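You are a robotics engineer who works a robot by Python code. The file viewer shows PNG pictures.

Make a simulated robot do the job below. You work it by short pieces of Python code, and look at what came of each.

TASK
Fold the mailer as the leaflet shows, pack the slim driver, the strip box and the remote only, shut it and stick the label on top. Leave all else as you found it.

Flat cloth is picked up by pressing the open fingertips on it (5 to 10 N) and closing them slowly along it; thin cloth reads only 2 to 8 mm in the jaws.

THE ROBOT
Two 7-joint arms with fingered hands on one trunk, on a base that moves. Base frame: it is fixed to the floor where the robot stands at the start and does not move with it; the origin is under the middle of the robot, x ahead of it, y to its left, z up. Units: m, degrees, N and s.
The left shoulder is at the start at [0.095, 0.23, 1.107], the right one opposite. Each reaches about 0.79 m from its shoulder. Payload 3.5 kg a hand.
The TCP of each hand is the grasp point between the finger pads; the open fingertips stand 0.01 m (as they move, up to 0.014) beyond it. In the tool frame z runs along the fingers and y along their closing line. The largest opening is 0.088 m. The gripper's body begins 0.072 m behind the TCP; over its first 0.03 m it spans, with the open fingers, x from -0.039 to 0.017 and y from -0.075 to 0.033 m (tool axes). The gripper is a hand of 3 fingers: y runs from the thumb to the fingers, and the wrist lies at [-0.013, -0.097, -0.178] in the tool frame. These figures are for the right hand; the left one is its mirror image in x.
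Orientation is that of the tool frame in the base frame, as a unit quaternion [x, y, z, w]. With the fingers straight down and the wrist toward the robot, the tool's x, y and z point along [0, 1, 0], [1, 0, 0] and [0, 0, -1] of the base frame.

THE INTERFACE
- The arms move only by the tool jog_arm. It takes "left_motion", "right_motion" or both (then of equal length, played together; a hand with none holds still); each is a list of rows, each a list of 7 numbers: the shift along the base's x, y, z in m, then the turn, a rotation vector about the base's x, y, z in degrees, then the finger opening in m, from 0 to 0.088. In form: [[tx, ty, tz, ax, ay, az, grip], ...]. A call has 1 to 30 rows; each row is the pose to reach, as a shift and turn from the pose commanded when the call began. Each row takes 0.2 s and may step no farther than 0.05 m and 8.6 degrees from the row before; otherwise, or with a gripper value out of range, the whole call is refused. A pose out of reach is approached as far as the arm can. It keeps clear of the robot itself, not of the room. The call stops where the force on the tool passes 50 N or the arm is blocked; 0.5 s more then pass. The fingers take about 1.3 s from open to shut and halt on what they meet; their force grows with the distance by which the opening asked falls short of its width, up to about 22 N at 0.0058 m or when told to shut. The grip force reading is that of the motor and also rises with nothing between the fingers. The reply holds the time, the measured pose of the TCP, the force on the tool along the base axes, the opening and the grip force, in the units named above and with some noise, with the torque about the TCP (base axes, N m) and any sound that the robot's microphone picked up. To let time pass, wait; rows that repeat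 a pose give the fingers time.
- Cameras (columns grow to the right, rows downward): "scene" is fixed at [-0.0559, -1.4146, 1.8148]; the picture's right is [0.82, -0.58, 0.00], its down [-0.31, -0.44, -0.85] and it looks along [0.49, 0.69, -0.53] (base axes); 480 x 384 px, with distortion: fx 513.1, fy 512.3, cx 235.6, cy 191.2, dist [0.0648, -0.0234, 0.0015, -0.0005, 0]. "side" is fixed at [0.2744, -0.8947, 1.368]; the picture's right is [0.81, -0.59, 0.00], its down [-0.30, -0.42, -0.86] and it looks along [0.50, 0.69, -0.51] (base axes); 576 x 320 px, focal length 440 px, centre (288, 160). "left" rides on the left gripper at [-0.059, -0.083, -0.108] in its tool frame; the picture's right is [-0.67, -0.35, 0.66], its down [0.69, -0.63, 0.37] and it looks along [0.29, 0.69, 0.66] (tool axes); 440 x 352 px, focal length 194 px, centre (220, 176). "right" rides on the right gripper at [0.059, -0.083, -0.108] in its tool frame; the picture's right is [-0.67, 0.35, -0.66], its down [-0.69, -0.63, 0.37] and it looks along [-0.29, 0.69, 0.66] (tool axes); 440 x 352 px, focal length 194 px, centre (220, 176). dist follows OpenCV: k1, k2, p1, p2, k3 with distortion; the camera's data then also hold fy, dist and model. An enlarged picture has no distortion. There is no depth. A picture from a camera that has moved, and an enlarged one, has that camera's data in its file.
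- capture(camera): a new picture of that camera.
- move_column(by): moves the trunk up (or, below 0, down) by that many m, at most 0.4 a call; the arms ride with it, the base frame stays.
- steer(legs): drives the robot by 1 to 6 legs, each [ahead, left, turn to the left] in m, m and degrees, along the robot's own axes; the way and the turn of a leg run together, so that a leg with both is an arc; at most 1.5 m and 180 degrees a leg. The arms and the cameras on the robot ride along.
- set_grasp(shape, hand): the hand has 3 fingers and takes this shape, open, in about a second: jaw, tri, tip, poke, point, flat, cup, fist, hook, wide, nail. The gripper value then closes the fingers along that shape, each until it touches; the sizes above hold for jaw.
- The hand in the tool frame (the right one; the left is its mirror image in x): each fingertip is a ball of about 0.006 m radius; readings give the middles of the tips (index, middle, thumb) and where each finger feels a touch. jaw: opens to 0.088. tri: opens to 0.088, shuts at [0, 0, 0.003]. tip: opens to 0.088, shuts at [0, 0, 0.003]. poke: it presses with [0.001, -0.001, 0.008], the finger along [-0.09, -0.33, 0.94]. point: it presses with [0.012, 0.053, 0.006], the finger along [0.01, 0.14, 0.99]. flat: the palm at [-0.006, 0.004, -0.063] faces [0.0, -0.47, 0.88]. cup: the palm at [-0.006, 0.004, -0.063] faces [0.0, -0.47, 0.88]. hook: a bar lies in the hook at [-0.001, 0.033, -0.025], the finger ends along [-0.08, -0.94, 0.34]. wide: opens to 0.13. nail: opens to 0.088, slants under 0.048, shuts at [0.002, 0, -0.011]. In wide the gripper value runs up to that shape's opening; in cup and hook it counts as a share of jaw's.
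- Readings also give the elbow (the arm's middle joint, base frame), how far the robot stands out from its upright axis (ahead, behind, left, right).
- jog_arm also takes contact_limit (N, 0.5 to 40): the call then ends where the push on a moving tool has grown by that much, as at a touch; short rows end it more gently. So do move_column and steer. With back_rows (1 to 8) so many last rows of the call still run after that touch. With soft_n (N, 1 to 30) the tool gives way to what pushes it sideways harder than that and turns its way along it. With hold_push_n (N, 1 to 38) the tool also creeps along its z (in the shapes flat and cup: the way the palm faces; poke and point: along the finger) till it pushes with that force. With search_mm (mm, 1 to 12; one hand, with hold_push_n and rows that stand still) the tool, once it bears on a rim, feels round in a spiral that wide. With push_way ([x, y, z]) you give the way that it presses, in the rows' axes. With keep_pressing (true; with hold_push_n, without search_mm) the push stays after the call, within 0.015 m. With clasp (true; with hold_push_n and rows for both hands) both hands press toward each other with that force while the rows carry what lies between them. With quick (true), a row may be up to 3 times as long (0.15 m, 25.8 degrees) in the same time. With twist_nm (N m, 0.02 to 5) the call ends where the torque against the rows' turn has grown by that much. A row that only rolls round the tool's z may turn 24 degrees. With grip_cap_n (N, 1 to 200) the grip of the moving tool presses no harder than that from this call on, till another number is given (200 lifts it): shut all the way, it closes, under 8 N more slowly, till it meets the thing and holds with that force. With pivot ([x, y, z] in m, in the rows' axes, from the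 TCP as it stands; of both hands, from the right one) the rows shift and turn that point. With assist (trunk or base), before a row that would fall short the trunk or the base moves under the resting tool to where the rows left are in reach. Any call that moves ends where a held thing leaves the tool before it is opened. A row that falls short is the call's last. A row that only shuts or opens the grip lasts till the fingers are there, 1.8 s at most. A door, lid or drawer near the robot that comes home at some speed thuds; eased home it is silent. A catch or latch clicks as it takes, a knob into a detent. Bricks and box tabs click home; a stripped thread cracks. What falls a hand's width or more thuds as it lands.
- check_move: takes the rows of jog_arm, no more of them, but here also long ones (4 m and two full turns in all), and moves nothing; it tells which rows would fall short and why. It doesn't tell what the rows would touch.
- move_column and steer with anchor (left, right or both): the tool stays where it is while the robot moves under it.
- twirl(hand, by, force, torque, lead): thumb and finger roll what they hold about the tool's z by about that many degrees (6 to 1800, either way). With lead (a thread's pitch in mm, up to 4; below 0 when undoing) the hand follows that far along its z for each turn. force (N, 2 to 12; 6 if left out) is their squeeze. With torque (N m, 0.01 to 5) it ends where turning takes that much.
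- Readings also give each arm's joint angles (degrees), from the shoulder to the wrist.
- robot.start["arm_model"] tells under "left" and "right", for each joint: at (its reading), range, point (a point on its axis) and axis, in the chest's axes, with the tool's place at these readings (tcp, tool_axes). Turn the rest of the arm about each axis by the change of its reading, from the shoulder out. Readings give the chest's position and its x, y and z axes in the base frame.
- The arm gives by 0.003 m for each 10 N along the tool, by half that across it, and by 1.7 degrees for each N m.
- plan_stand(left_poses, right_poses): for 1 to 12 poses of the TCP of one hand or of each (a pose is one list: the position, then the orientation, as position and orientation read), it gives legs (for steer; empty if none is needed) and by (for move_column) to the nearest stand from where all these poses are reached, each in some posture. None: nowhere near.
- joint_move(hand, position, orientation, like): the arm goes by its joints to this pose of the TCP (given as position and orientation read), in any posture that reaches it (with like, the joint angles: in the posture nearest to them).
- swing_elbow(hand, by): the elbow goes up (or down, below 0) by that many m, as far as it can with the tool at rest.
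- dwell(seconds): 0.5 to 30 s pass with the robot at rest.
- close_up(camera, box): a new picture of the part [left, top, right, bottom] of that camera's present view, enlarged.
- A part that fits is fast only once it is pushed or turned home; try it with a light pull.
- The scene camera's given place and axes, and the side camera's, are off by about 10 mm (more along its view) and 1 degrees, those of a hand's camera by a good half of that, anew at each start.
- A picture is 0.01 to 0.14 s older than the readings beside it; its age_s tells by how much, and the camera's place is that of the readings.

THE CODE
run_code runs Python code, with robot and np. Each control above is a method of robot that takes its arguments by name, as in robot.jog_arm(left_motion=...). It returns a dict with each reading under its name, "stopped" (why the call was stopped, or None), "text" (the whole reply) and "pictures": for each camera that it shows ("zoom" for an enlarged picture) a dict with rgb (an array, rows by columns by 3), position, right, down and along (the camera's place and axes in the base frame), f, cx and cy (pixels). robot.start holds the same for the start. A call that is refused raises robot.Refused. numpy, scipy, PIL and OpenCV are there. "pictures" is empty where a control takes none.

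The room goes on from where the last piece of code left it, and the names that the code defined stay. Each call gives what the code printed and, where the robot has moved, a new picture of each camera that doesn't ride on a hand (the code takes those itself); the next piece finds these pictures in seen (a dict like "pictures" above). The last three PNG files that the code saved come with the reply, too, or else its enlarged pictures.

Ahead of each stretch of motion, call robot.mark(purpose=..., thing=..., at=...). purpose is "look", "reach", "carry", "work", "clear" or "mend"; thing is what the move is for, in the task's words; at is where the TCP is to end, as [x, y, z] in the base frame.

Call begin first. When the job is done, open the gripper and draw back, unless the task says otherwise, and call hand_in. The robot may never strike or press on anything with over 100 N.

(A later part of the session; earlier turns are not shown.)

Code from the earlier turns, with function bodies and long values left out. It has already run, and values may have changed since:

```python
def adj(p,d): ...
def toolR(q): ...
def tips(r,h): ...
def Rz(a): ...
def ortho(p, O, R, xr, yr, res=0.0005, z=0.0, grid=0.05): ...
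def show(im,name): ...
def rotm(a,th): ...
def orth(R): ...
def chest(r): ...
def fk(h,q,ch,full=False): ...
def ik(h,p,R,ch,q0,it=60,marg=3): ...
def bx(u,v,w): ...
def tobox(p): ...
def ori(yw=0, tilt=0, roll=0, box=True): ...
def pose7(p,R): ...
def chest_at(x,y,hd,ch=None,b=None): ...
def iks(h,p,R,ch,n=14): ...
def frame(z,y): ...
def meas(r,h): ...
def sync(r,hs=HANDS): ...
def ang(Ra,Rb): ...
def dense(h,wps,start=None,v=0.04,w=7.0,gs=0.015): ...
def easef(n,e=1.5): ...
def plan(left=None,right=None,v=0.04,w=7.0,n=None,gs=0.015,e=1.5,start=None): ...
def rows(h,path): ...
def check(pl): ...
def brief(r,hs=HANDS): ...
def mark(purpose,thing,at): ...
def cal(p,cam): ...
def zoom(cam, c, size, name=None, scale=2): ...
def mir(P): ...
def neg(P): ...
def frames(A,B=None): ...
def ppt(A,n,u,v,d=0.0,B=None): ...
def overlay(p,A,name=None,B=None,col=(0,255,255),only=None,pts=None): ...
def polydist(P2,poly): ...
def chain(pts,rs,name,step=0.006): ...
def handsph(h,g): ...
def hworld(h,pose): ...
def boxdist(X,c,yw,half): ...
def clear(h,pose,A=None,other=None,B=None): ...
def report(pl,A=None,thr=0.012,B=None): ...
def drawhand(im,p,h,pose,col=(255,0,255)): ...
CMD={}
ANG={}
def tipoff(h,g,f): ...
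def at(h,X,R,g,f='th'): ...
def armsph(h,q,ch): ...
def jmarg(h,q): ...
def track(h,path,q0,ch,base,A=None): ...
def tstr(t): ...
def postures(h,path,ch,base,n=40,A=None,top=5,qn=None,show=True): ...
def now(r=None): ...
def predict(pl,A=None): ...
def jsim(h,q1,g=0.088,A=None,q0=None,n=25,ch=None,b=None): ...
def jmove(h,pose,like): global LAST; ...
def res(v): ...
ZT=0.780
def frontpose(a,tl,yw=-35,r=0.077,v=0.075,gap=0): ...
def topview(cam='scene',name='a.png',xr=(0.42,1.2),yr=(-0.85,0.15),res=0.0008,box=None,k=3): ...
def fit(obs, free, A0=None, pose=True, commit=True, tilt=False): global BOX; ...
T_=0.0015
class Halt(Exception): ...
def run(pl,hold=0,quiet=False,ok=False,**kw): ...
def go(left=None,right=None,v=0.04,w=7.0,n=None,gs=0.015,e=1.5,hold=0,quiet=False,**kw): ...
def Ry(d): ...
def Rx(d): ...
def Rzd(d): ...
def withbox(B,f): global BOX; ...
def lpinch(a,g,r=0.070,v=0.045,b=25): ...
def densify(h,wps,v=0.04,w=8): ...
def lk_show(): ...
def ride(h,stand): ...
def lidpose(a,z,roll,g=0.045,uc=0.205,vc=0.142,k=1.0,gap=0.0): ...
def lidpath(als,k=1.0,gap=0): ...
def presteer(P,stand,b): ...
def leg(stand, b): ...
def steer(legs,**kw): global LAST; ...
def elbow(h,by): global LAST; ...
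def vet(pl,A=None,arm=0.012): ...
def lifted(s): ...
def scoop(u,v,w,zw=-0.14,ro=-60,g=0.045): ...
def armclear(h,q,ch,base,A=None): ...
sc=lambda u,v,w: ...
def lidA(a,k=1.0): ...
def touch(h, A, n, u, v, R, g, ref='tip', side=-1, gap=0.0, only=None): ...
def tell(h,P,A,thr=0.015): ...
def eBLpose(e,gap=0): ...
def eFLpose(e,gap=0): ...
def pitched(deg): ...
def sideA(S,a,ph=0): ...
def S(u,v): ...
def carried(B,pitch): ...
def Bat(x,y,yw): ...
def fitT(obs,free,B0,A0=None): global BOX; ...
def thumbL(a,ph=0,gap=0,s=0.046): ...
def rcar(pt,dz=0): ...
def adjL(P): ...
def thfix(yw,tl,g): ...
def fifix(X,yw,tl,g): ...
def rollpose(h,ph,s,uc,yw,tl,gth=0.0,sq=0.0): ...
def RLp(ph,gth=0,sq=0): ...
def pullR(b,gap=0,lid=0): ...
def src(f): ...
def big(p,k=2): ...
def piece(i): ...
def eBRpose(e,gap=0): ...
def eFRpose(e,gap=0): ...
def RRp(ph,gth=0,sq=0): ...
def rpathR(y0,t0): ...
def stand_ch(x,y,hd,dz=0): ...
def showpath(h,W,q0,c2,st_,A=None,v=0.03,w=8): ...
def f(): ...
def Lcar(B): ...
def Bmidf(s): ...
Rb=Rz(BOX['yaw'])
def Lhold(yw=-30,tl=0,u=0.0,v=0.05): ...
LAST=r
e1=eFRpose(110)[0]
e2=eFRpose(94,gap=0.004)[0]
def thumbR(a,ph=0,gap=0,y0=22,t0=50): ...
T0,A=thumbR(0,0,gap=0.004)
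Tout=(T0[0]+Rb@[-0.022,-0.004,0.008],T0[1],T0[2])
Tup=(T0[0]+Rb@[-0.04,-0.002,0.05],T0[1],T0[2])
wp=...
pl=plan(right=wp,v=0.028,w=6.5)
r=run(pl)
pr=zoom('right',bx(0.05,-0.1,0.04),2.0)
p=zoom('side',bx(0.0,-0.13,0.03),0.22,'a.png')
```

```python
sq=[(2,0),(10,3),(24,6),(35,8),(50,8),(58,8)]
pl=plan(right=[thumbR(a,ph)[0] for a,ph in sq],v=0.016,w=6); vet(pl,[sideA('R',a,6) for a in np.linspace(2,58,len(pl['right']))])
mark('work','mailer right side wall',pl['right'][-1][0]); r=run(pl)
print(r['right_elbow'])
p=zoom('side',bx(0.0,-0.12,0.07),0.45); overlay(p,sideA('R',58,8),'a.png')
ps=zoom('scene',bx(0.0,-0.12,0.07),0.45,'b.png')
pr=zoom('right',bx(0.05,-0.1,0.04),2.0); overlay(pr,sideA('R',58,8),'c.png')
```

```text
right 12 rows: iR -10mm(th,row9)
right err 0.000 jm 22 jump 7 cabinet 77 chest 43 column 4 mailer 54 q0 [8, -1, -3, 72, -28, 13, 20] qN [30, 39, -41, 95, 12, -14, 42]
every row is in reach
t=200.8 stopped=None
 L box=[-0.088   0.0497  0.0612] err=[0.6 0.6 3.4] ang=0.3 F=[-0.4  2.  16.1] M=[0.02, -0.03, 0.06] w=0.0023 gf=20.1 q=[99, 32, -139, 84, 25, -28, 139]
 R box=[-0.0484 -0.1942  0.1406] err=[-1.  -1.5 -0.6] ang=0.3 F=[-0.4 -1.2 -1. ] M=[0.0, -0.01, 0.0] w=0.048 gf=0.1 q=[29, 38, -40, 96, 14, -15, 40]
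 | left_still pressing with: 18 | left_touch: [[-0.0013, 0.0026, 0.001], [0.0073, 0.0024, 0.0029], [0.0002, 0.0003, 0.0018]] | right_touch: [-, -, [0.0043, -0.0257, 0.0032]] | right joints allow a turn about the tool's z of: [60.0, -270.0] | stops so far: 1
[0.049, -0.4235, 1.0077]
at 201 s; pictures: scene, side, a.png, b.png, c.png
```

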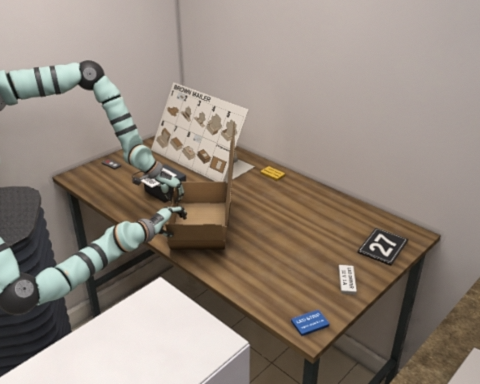

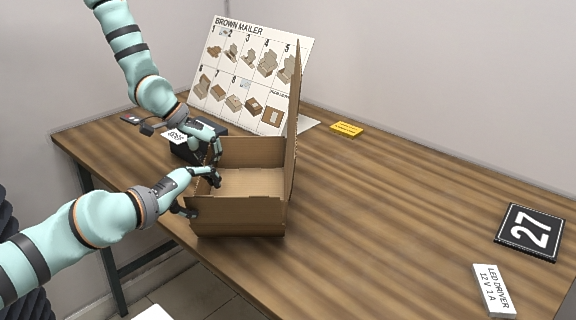

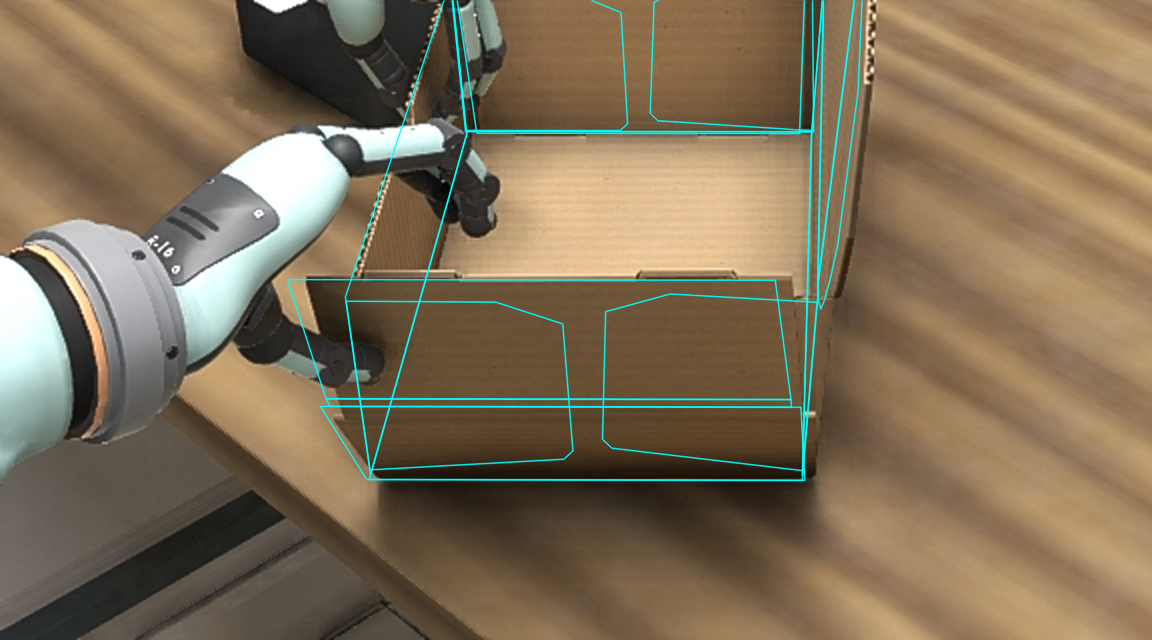

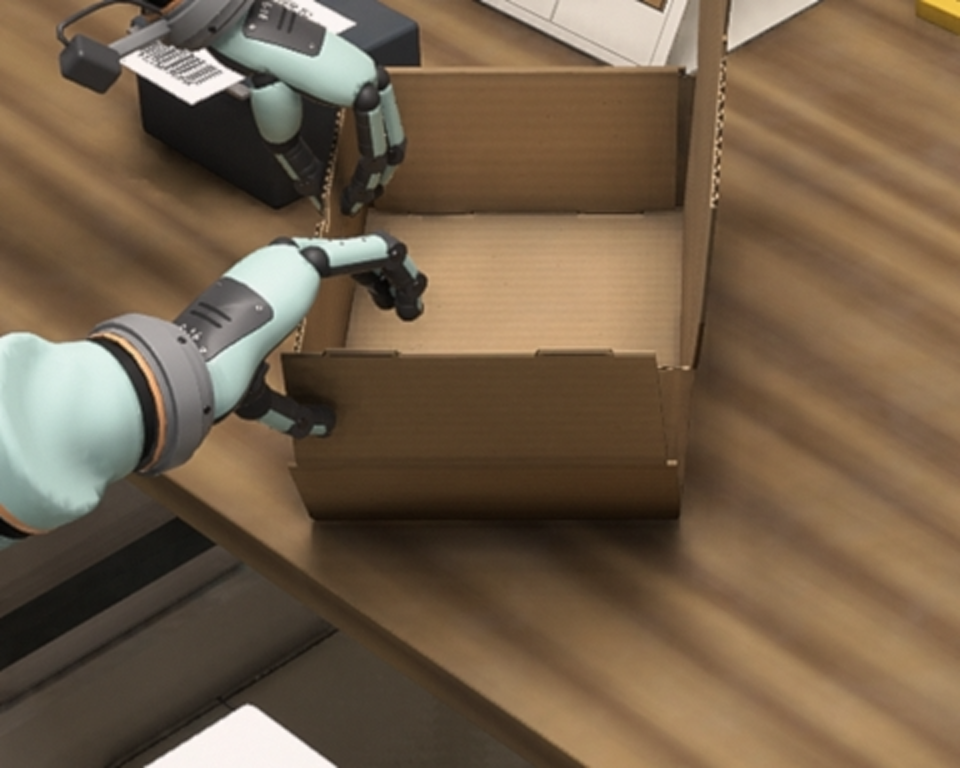

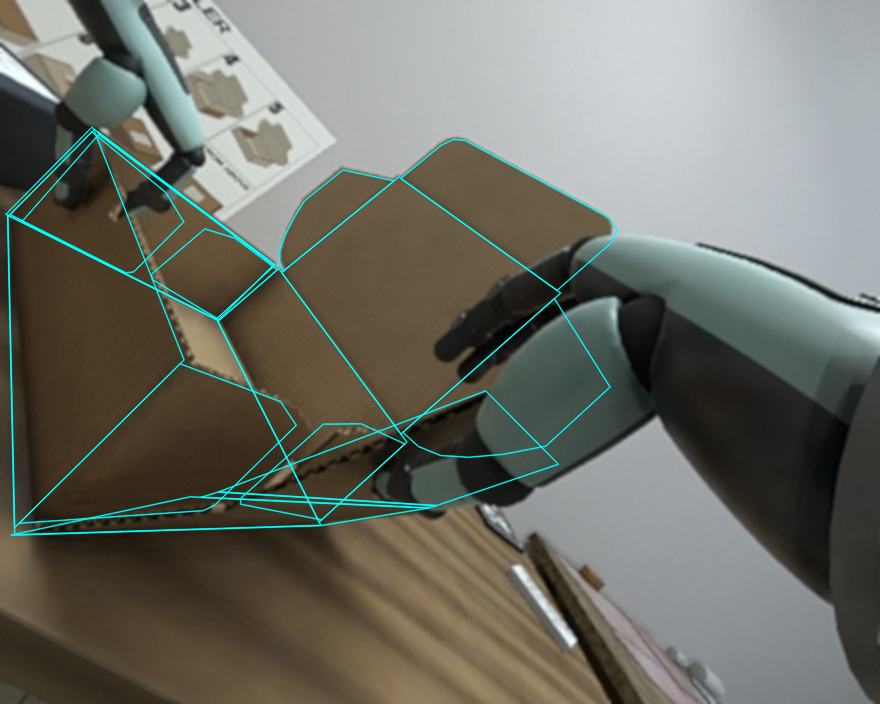

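```python
A0=sideA('R',56,12); A0['eFR']=89
obs=[(p,'oR',-0.0885,-0.134,-T_,(380,479)),(p,'oR',0.0885,-0.134,-T_,(815,478)),(p,'oR',-0.0885,-0.2225,0,(333,418)),(p,'oR',0.0885,-0.2225,0,(815,413)),(p,'iR',-0.0815,-0.315,-T_,(306,277)),(p,'iR',0.0815,-0.315,-T_,(791,276)),
(ps,'oR',-0.0885,-0.134,-T_,(313,519)),(ps,'oR',0.0885,-0.134,-T_,(679,517)),(ps,'oR',-0.0885,-0.2225,0,(289,464)),(ps,'oR',0.0885,-0.2225,0,(677,463)),(ps,'iR',-0.0815,-0.315,-T_,(282,354)),(ps,'iR',0.0815,-0.315,-T_,(655,354)),(ps,'oL',0.0885,0.2225,0,(685,68)),(ps,'back',0.176,-0.131,0,(693,368)),(ps,'dR',0.311,-0.202,0,(714,208))]
A1,B1_=fit(obs,['oR','sR','iR','back','lid'],A0,commit=False)
overlay(p,A1,'a.png',B=B1_)
```

```text
O [ 0.6681 -0.1718  0.78  ] yaw -35.4 {'oR': np.float64(54.5), 'sR': np.float64(-21.9), 'iR': np.float64(40.5), 'back': np.float64(84.8), 'lid': np.float64(0.3)} tilt  res mm [0.8 0.4 0.4 0.6 0.6 0.3 1.2 1.2 0.6 0.3 0.6 0.8 0.7 2.2 0.5]
at 201 s; pictures: a.png
```

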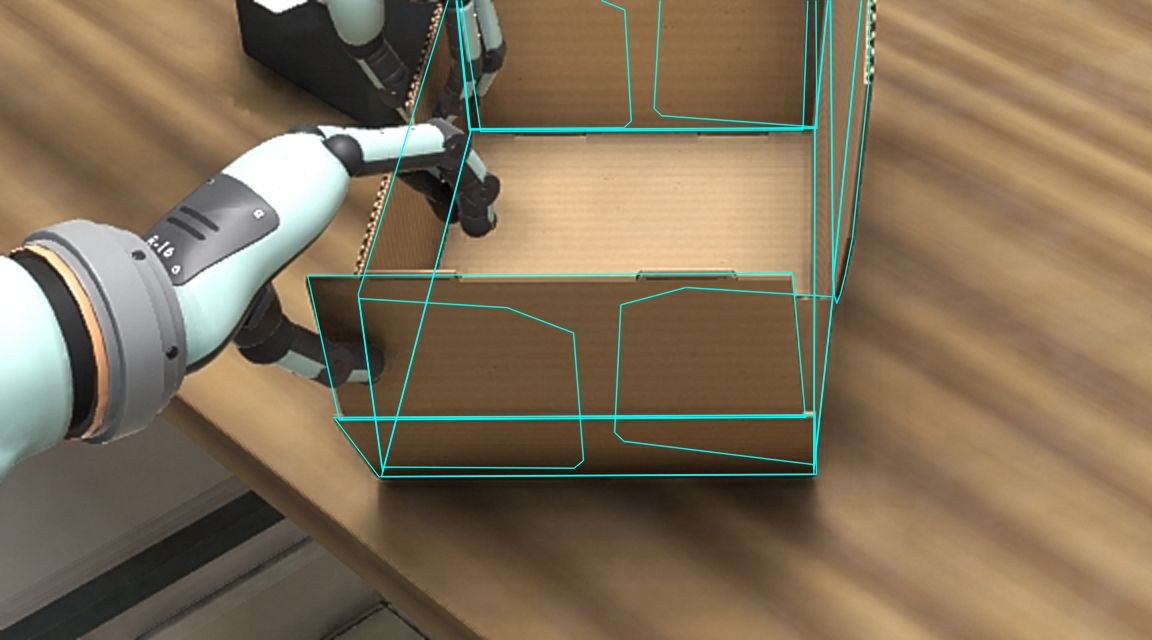

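```python
BOX=dict(O=np.array([0.6678,-0.1722,ZT]),yaw=np.radians(-35.3)); Rb=Rz(BOX['yaw']); ANG.update(front=89,back=85,lid=-0.5,eFR=90,eBR=95)
sq=[(66,10),(77,10),(88,10),(90,18),(90,30),(90,45),(90,60),(90,75),(90,90)]
pl=plan(right=[thumbR(a,ph)[0] for a,ph in sq],v=0.0135,w=6); n=len(pl['right'])
vet(pl,[sideA('R',min(90,60+30*i/(0.4*n)),max(10,10+80*(i-0.4*n)/(0.6*n-1))) for i in range(n)])
mark('work','mailer right side wall',pl['right'][-1][0]); r=run(pl,hold=1)
print(r['right_elbow'])
p=zoom('side',bx(0.0,-0.1,0.07),0.45); overlay(p,sideA('R',90,90),'a.png')
ps=zoom('scene',bx(0.0,-0.1,0.07),0.45,'b.png')
pr=zoom('right',bx(0.05,-0.1,0.04),2.0); overlay(pr,sideA('R',90,90),'c.png')
```

```text
right 13 rows: iR -3mm(th,row11)
right err 0.000 jm 25 jump 11 cabinet 71 mailer 65 q0 [34, 40, -44, 94, 17, -14, 40] qN [91, 20, -122, 53, 33, 23, 65]
every row is in reach
t=204.1 stopped=None
 L box=[-0.0901  0.0488  0.0609] err=[1.1 0.6 3.1] ang=0.5 F=[-1.1 -0.6 18. ] M=[0.01, -0.04, -0.01] w=0.0023 gf=19.5 q=[99, 32, -139, 84, 25, -27, 139]
 R box=[-0.041  -0.0548  0.1141] err=[ 0.7 -1.4  0.4] ang=0.4 F=[-0.7  0.2  2.1] M=[-0.03, 0.08, -0.04] w=0.0482 gf=0.0 q=[91, 20, -122, 54, 32, 21, 65]
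 | left_still pressing with: 18 | left_touch: [[-0.0013, 0.0039, 0.0014], [0.0081, 0.0035, 0.0027], [0.0012, -0.0003, 0.0018]] | right_touch: [-, -, [0.0033, -0.0326, 0.01]] | right joints allow a turn about the tool's z of: [130.0, -20.0] | stops so far: 1
[0.2691, -0.3393, 1.2028]
at 204 s; pictures: scene, side, a.png, b.png, c.png
```

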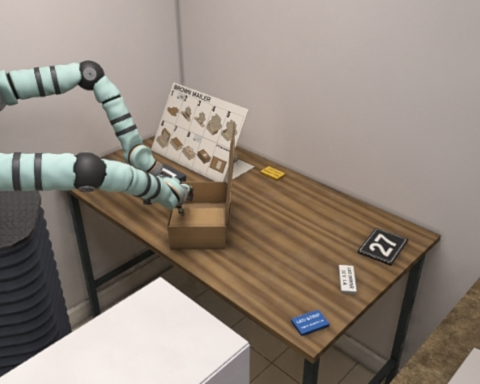

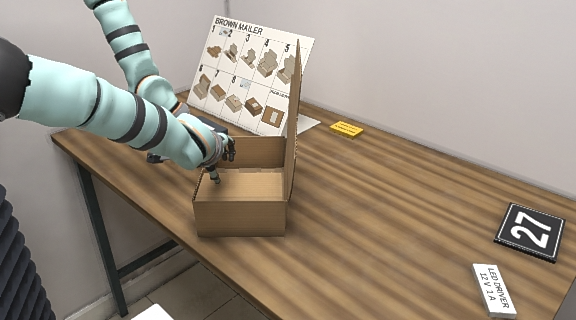

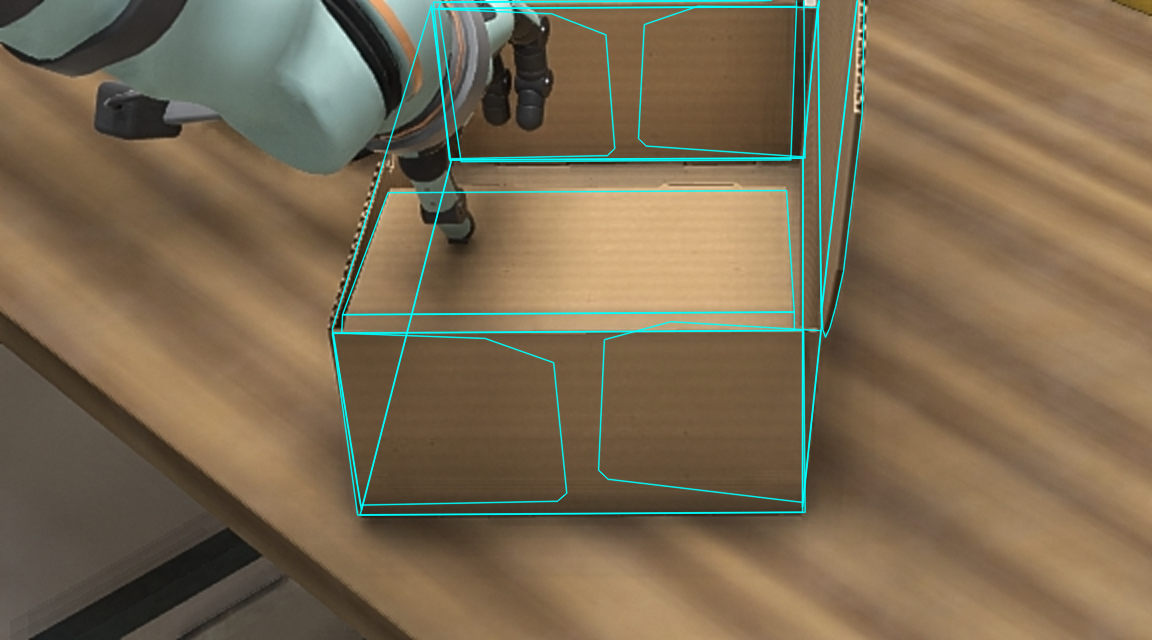

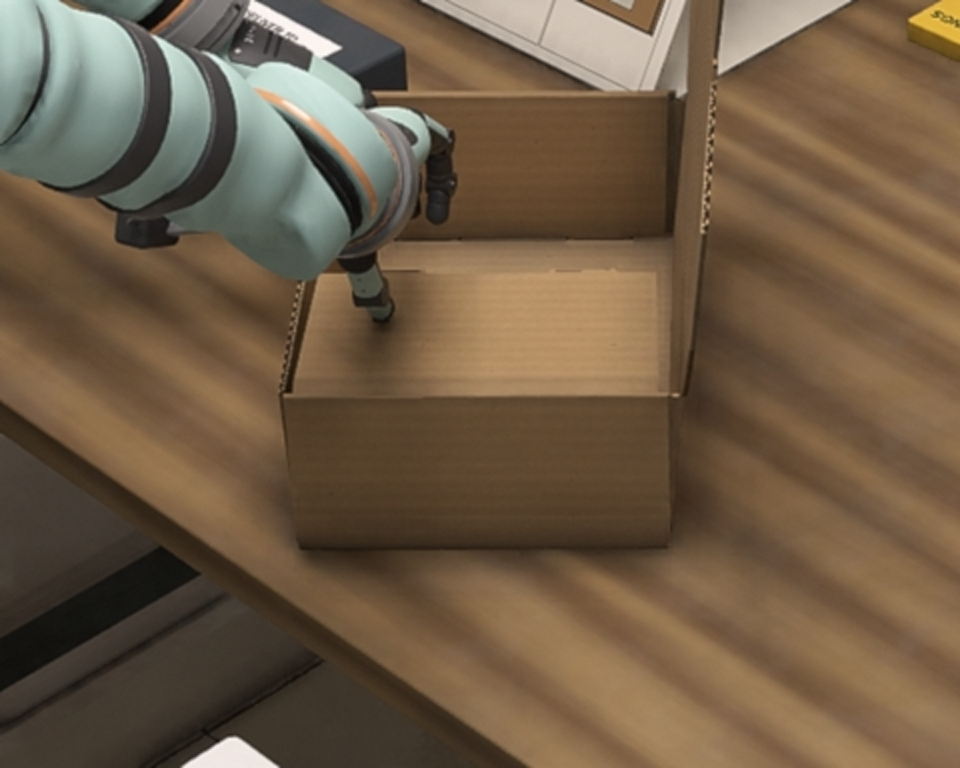

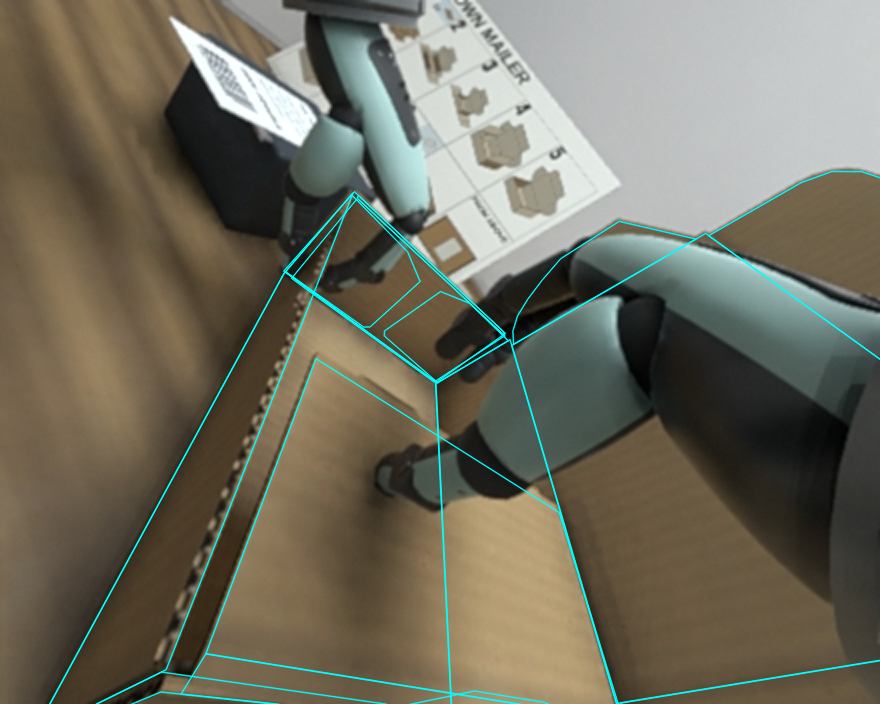

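```python
th=CMD['right'][0]+CMD['right'][1]@tipoff('right',CMD['right'][2],'th'); print(tobox(th),tobox(tips(LAST,'right')[2]))
def thfixR(yw,tl,g): return at('right',th,ori(yw,tl),g,'th')
H1=[thfixR(78,16,0.026),thfixR(81,4,0.011)]
P_=thfixR(82,-2,0.010); fi=P_[0]+P_[1]@((tipoff('right',0.01,'ix')+tipoff('right',0.01,'mi'))/2); print('fingers',tobox(fi))
def fifixR(X,yw,tl,g): return at('right',X,ori(yw,tl),g,'fi')
H2=[fifixR(fi-[0,0,0.001],84,-11,0.012),fifixR(fi-[0,0,0.001],87,-9,0.045),fifixR(fi-[0,0,0.001],88,-6,0.08)]
for P in H1+H2+[RRp(97,0.007),RRp(107,0.002)]:
    print(tobox(P[0]),round(P[2],3),'th',tobox(P[0]+P[1]@tipoff('right',P[2],'th')),'ix',tobox(P[0]+P[1]@tipoff('right',P[2],'ix')),{k:(round(d*1000),str(n)) for k,(d,n) in clear('right',P,sideA('R',90,90),CMD['left']).items() if d<0.02})
pl=plan(right=H1+H2+[RRp(97,0.007)],v=0.01,w=5.5,gs=0.012); vet(pl,sideA('R',90,90))
print(check({'right':pl['right']+[RRp(ph) for ph in (107,118,130,145,160,170,180)]}))
```

```text
[-0.05   -0.0824  0.1022] [-0.0477 -0.0806  0.1024]
fingers [-0.0448 -0.06    0.1013]
[-0.0462 -0.0645  0.11  ] 0.026 th [-0.05   -0.0824  0.1022] ix [-0.0472 -0.0451  0.1125] {'iR': (0, 'th')}
[-0.0481 -0.0704  0.1058] 0.011 th [-0.05   -0.0824  0.1022] ix [-0.0512 -0.0582  0.1038] {'iR': (0, 'th')}
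[-0.048  -0.0709  0.1054] 0.012 th [-0.0494 -0.084   0.1052] ix [-0.0518 -0.0594  0.1003] {'iR': (-2, 'mi')}
[-0.0483 -0.0874  0.1074] 0.045 th [-0.0498 -0.1163  0.11  ] ix [-0.0518 -0.0599  0.1006] {'oR': (19, 'th'), 'sR': (12, 'th'), 'iR': (-2, 'mi')}
[-0.0484 -0.105   0.1076] 0.08 th [-0.05   -0.1509  0.1112] ix [-0.0519 -0.0602  0.1008] {'iR': (-2, 'mi')}
[-0.0485 -0.1042  0.0993] 0.075 th [-0.05   -0.1478  0.1012] ix [-0.052  -0.0616  0.0941] {'eFR': (16, 'th'), 'oR': (11, 'th'), 'sR': (11, 'th'), 'iR': (-7, 'ix')}
[-0.0484 -0.104   0.0866] 0.07 th [-0.0499 -0.1454  0.0873] ix [-0.052  -0.0635  0.0824] {'eFR': (7, 'th'), 'oR': (3, 'th'), 'sR': (3, 'th'), 'iR': (-8, 'mi')}
right 15 rows: oR 11mm(th,row14), sR 9mm(th,row11), iR -7mm(ix,row14)
right err 0.000 jm 3 jump 13 chest 70 q0 [91, 20, -123, 53, 31, 23, 66] qN [95, 13, -135, 41, -7, 46, 91]
every row is in reach
every row is in reach
right fingertips at the last pose, as now bent (base frame): [[0.57, -0.225, 0.812], [0.581, -0.233, 0.812], [0.537, -0.275, 0.813]]
at 204 s; pictures: scene, side
```

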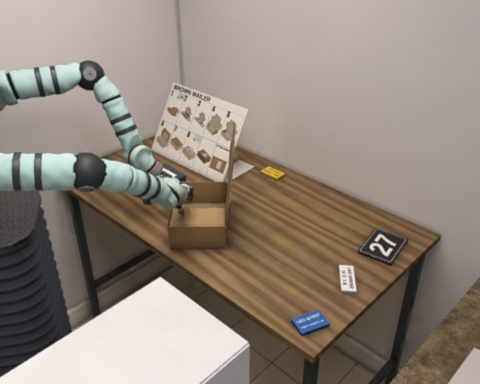

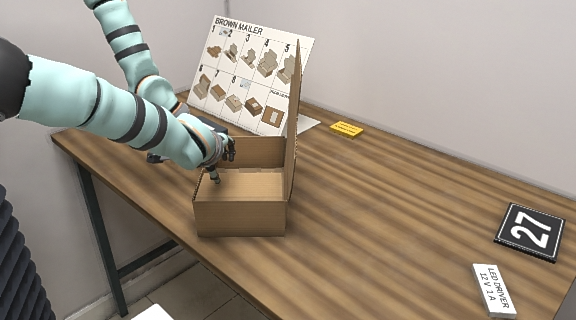

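```python
mark('work','inner side wall (right)',RRp(140)[0])
r=run(pl,grip_cap_n=200)
print(tobox(tips(r,'right')))
assert np.linalg.norm(r['right_force'])<8
W=[RRp(107,0.002),RRp(118,0),RRp(130,-0.001),RRp(140,-0.001)]
r=go(right=W,v=0.006,gs=0.006,contact_limit=12)
p=zoom('side',bx(0.0,-0.1,0.07),0.4); overlay(p,sideA('R',90,140),'a.png')
pr=zoom('right',bx(0.05,-0.1,0.04),2.0); overlay(pr,sideA('R',90,140),'b.png')
pl_=zoom('left',bx(0.0,-0.1,0.04),0.35,'c.png')
```

```text
t=207.6 stopped=None
 L box=[-0.0894  0.0493  0.0622] err=[1.9 0.6 4.4] ang=0.4 F=[-1.3  0.1 17.3] M=[0.02, -0.06, 0.0] w=0.0023 gf=20.0 q=[99, 32, -139, 84, 25, -28, 139]
 R box=[-0.0485 -0.1035  0.0993] err=[ 0.4  0.6 -0. ] ang=0.2 F=[0.1 0.2 1.3] M=[0.01, -0.01, -0.01] w=0.0774 gf=0.0 q=[94, 15, -130, 42, -14, 44, 94]
 | left_still pressing with: 18 | left_touch: [[-0.0014, 0.0034, 0.0011], [0.0085, 0.0028, 0.0023], [0.0008, -0.0004, 0.0022]] | right_touch: [[0.0049, 0.0443, 0.0086], [-0.009, 0.0507, 0.0087], -] | right joints allow a turn about the tool's z of: [30.0, -10.0] | stops so far: 1
[[-0.0519 -0.0595  0.0914]
 [-0.0378 -0.0545  0.0925]
 [-0.0508 -0.1475  0.0997]]
t=210.3 stopped=stopped in row 9 (right hand): the held thing left the tool; the commanded pose is now the measured one
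 L box=[-0.0893  0.0491  0.0619] err=[1.9 0.4 4.1] ang=0.5 F=[-0.5  0.8 19.3] M=[0.01, -0.06, -0.01] w=0.0029 gf=19.8 q=[99, 32, -139, 84, 25, -27, 139]
 R box=[-0.0476 -0.1135  0.0538] err=[1.  0.4 1. ] ang=0.2 F=[0.5 0.8 0.8] M=[0.05, -0.05, 0.0] w=0.0555 gf=0.1 q=[85, 14, -125, 36, -13, 44, 86]
 | left_still pressing with: 18 | left_touch: [[-0.0013, 0.0033, 0.0014], [0.0079, 0.0025, 0.0024], [0.0007, 0.0008, 0.0017]] | right_touch: [[0.005, 0.0299, 0.0072], [-0.0114, 0.0312, 0.0085], -] | right joints allow a turn about the tool's z of: [40.0, 0.0] | stops so far: 1 | stopped in row 9 (right hand): the held thing left the tool; the commanded pose is now the measured one
Traceback (most recent call last):
  File "code124", line 7, in <module>
    r=go(right=W,v=0.006,gs=0.006,contact_limit=12)
  File "code27", line 14, in go
    return run(plan(left,right,v,w,n,gs,e),hold,quiet,**kw)
  File "code27", line 11, in run
    if r['stopped'] and not (ok or ('contact_limit' in kw and 'changed by as much' in r['stopped'])): raise Halt(r['stopped'])
                                                                                                      ^^^^^^^^^^^^^^^^^^^^^^^^
Halt: stopped in row 9 (right hand): the held thing left the tool; the commanded pose is now the measured one
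at 210 s; pictures: scene, side
```

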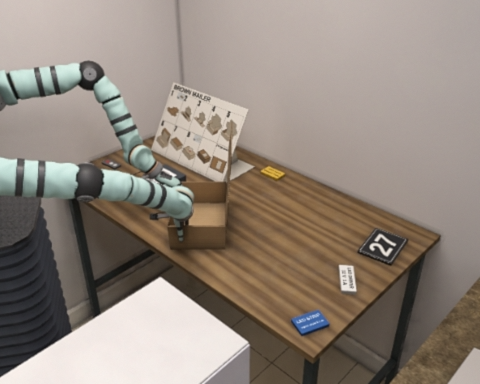

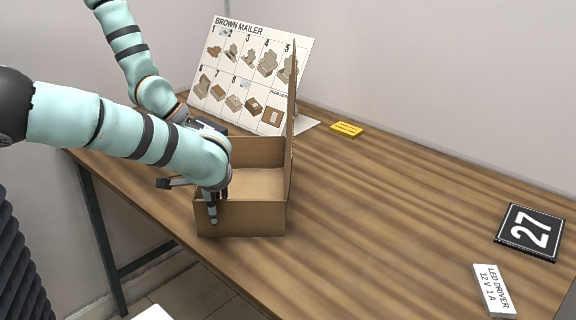

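```python
print(tobox(CMD['right'][0]),CMD['right'][2],tobox(CMD['left'][0]),CMD['left'][2])
p=zoom('side',bx(0.0,-0.1,0.07),0.4); overlay(p,sideA('R',90,139),'a.png')
pr=zoom('right',bx(0.05,-0.1,0.04),2.0); overlay(pr,sideA('R',90,139),'b.png')
pl_=zoom('left',bx(0.0,-0.1,0.04),0.35,'c.png')
```

```text
[-0.0476 -0.1135  0.0538] 0.05399999999999998 [-0.0906  0.0477  0.0578] 0.0
at 210 s; pictures: a.png, b.png, c.png
```

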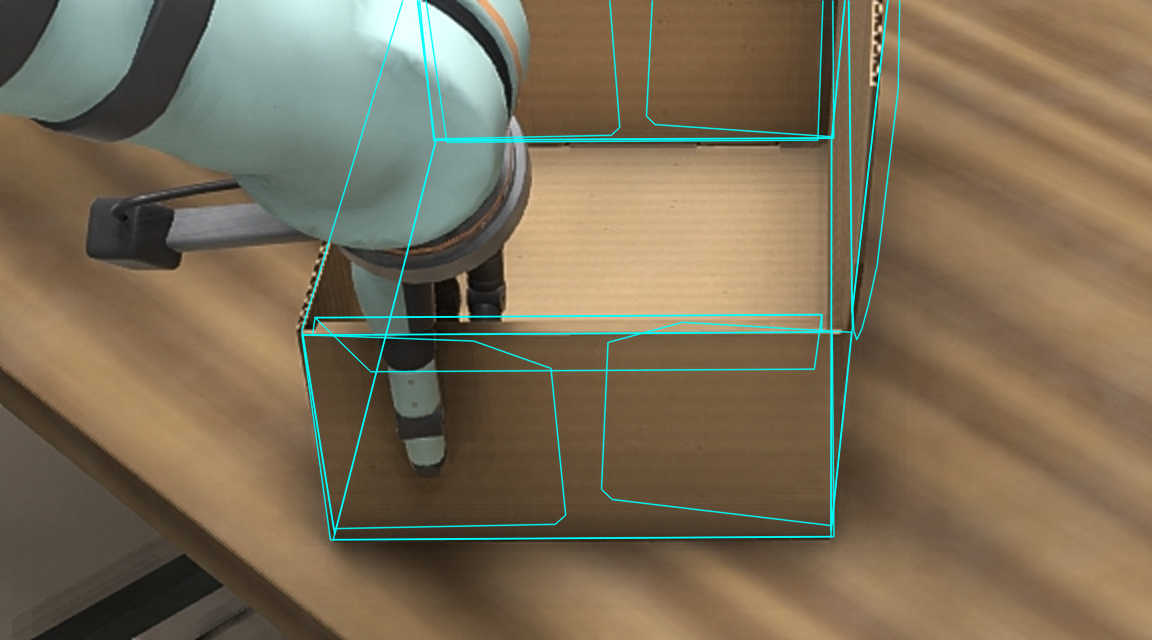

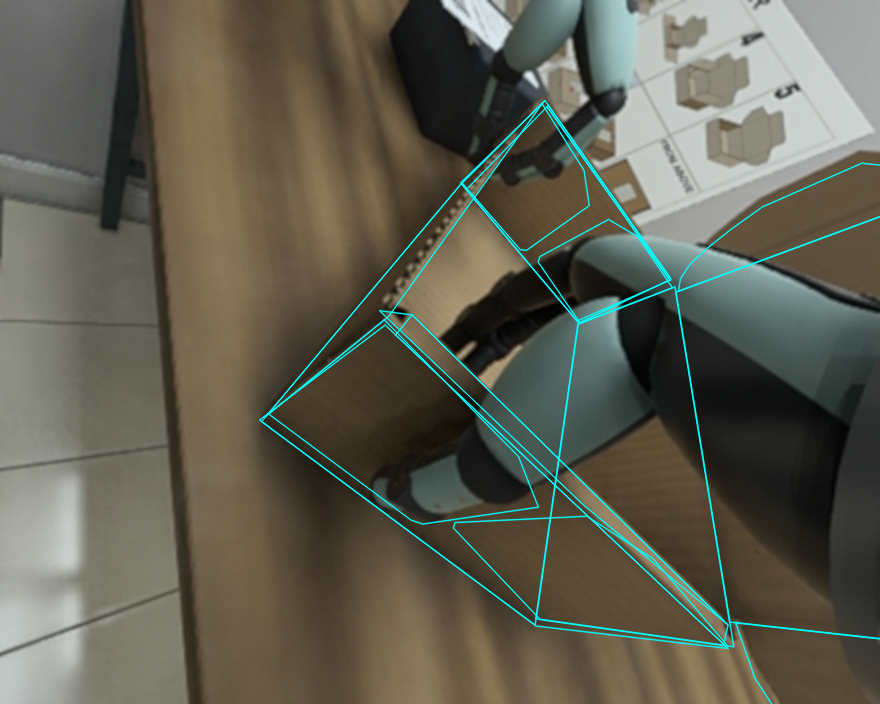

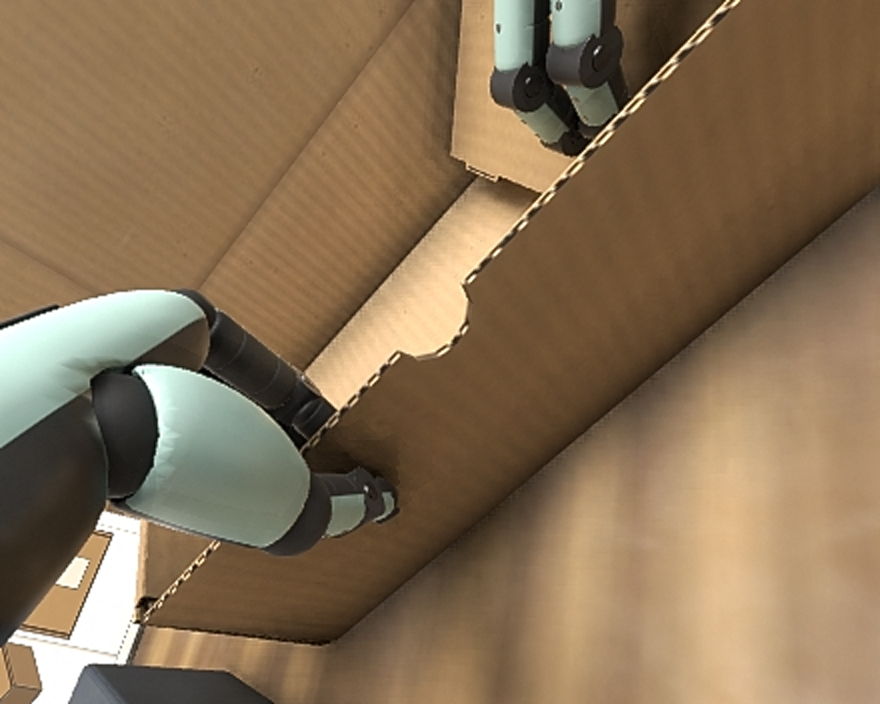

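```python
W=[RRp(ph,gth=-0.001) for ph in (150,160,170)]+[(bx(-0.047,-0.129,0.032),RRp(180)[1],0.002)]
pl=plan(right=W,v=0.006,gs=0.008)
c=check({'right':pl['right']+[(bx(-0.047,-0.129,0.014),RRp(180)[1],0.002)]}); print(c[:300]); assert c.startswith('every')
mark('work','inner side wall (right)',bx(-0.047,-0.129,0.021))
r=run(pl,hold=1,grip_cap_n=9,ok=True)
print(r.get('heard'))
if not r['stopped'] and 'click' not in str(r.get('heard')):
    r=go(right=[CMD['right']],n=8,hold_push_n=28)
p=zoom('side',bx(0.0,-0.1,0.07),0.4); overlay(p,sideA('R',90,180),'a.png')
pr=zoom('right',bx(0.05,-0.1,0.04),2.0,'b.png')
pl_=zoom('left',bx(0.0,-0.1,0.04),0.35,'c.png')
```

```text
every row is in reach
right fingertips at the last pose, as now bent (base frame): [[0.571, -0.222, 0.79], [0.582, -0.23, 0.79], [0.534, -0.278, 0.79]]
t=212.3 stopped=None
 L box=[-0.0902  0.0473  0.0616] err=[ 0.1 -0.6  3.8] ang=0.5 F=[-1.5 -2.2 18.5] M=[0.0, -0.02, 0.01] w=0.0029 gf=19.7 q=[99, 32, -139, 84, 25, -27, 139]
 R box=[-0.0481 -0.1273  0.0353] err=[0.1 2.  3.3] ang=0.3 F=[4.7 6.9 7.6] M=[0.15, -0.12, 0.01] w=0.029 gf=9.2 q=[82, 14, -124, 33, -14, 46, 82]
 | left_still pressing with: 18 | left_touch: [[-0.001, 0.0025, 0.001], [0.0078, 0.0028, 0.003], [0.0007, 0.0, 0.0016]] | right_touch: [[0.005, 0.0178, 0.0036], [-0.0091, 0.0185, 0.004], [0.0009, -0.0098, 0.0013]] | right joints allow a turn about the tool's z of: [50.0, 0.0] | stops so far: 1
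None
t=214.3 stopped=None
 L box=[-0.0908  0.0474  0.0615] err=[-0.3 -0.1  3.7] ang=0.4 F=[-1.9 -3.3 17.7] M=[0.02, 0.0, -0.03] w=0.0029 gf=19.6 q=[98, 32, -139, 84, 25, -27, 139]
 R box=[-0.0476 -0.1252  0.0214] err=[  1.7   3.4 -10.6] ang=0.7 F=[ 6.7 10.3 20.2] M=[0.26, -0.23, 0.04] w=0.0321 gf=9.5 q=[78, 10, -124, 23, -14, 51, 79]
 | left_mean force: [-1.75, -2.94, 17.56] | left_still pressing with: 18 | left_touch: [[-0.0016, 0.0033, 0.002], [0.0074, 0.0021, 0.0032], [0.0008, 0.0004, 0.0023]] | right_mean force: [5.52, 8.54, 18.29] | right_touch: [[0.0042, 0.0199, 0.0049], [-0.0091, 0.0202, 0.0038], [0.0001, -0.011, 0.0019]] | right joints allow a turn about the tool's z of: [50.0, 0.0] | stops so far: 1
at 214 s; pictures: scene, side, a.png, b.png, c.png
```

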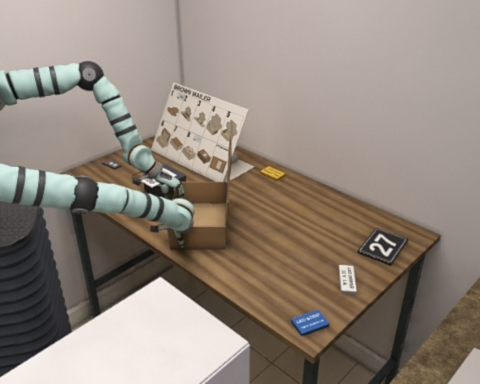

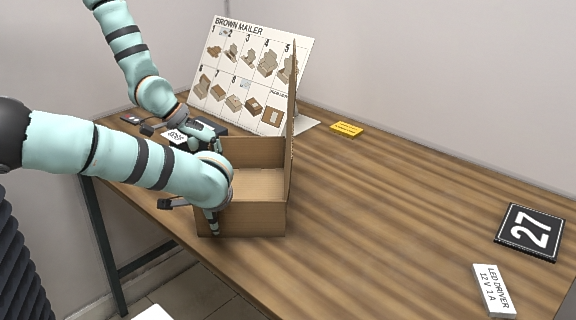

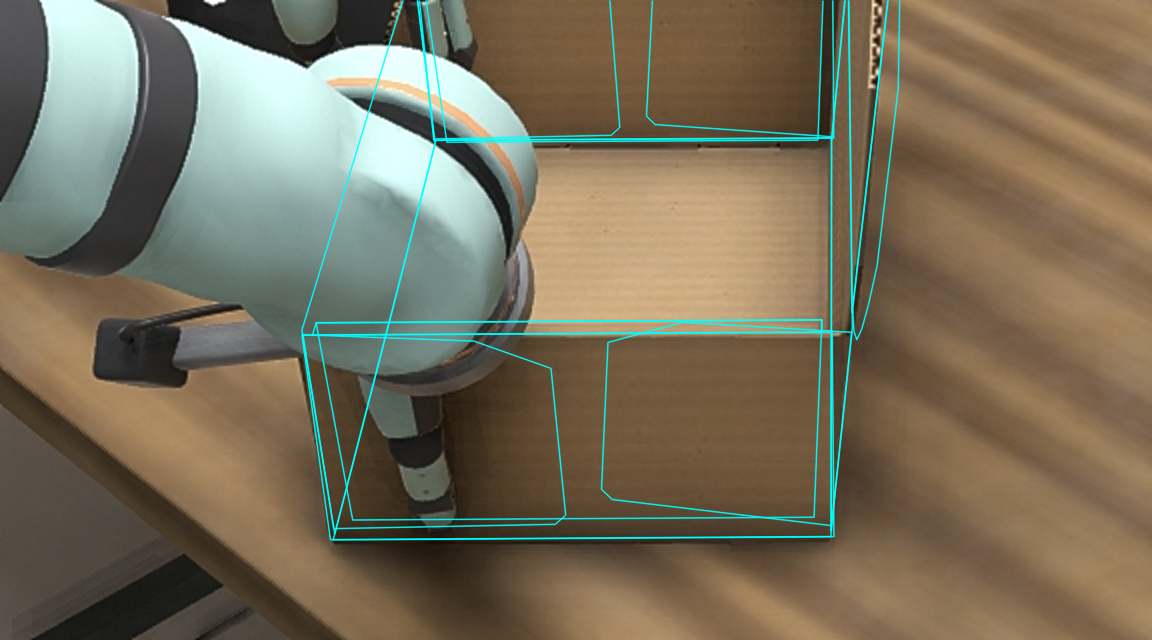

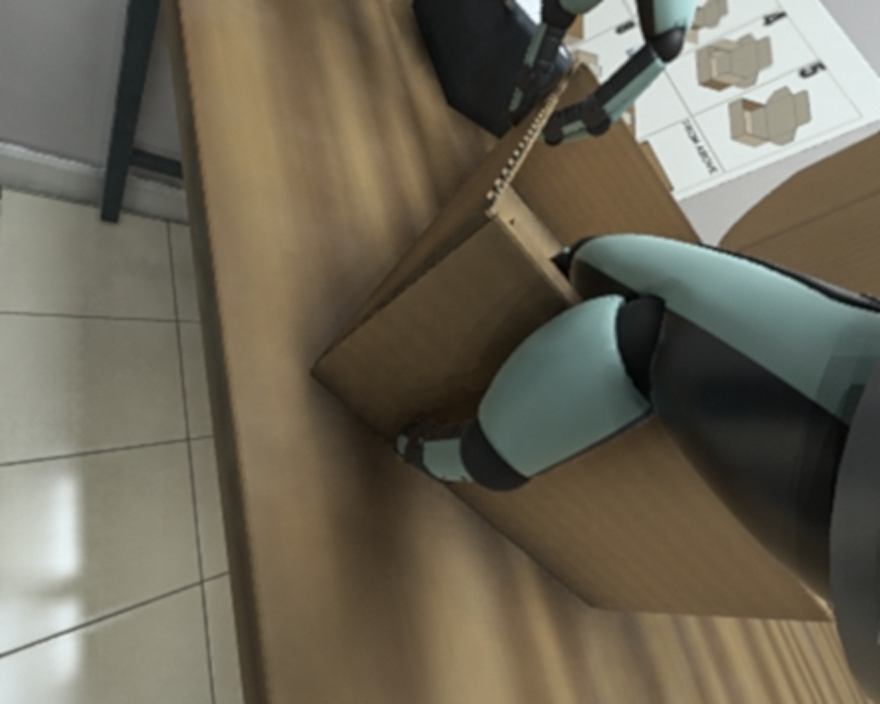

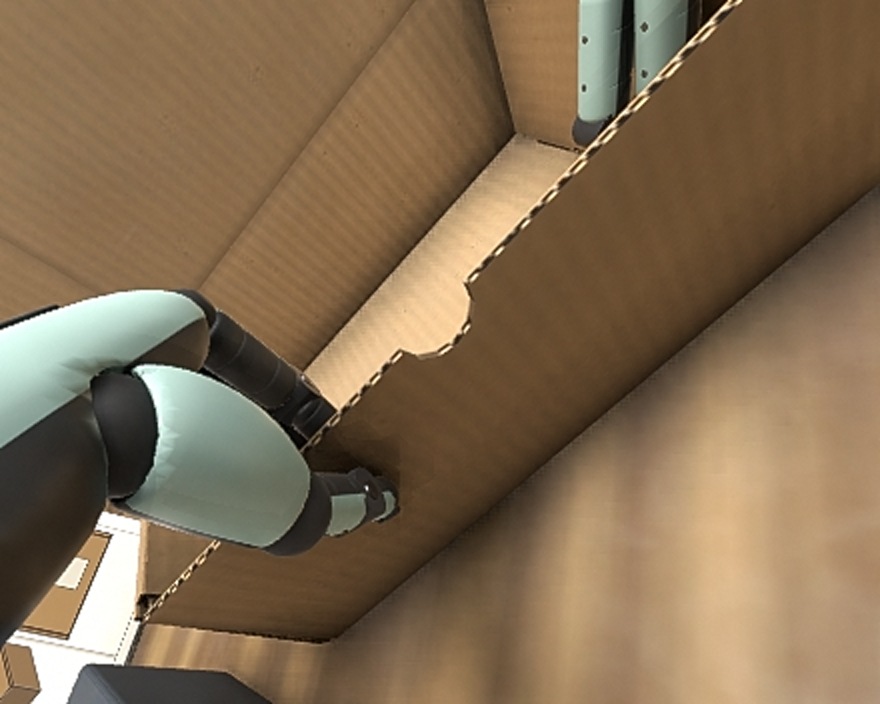

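```python
pl_=zoom('left',bx(0.05,-0.11,0.0),0.1,'a.png')
pr=zoom('right',bx(-0.085,-0.13,0.088),0.06,'b.png')
p=zoom('side',bx(0.06,-0.125,0.088),0.1,'c.png')
```

```text
at 214 s; pictures: a.png, b.png, c.png
```

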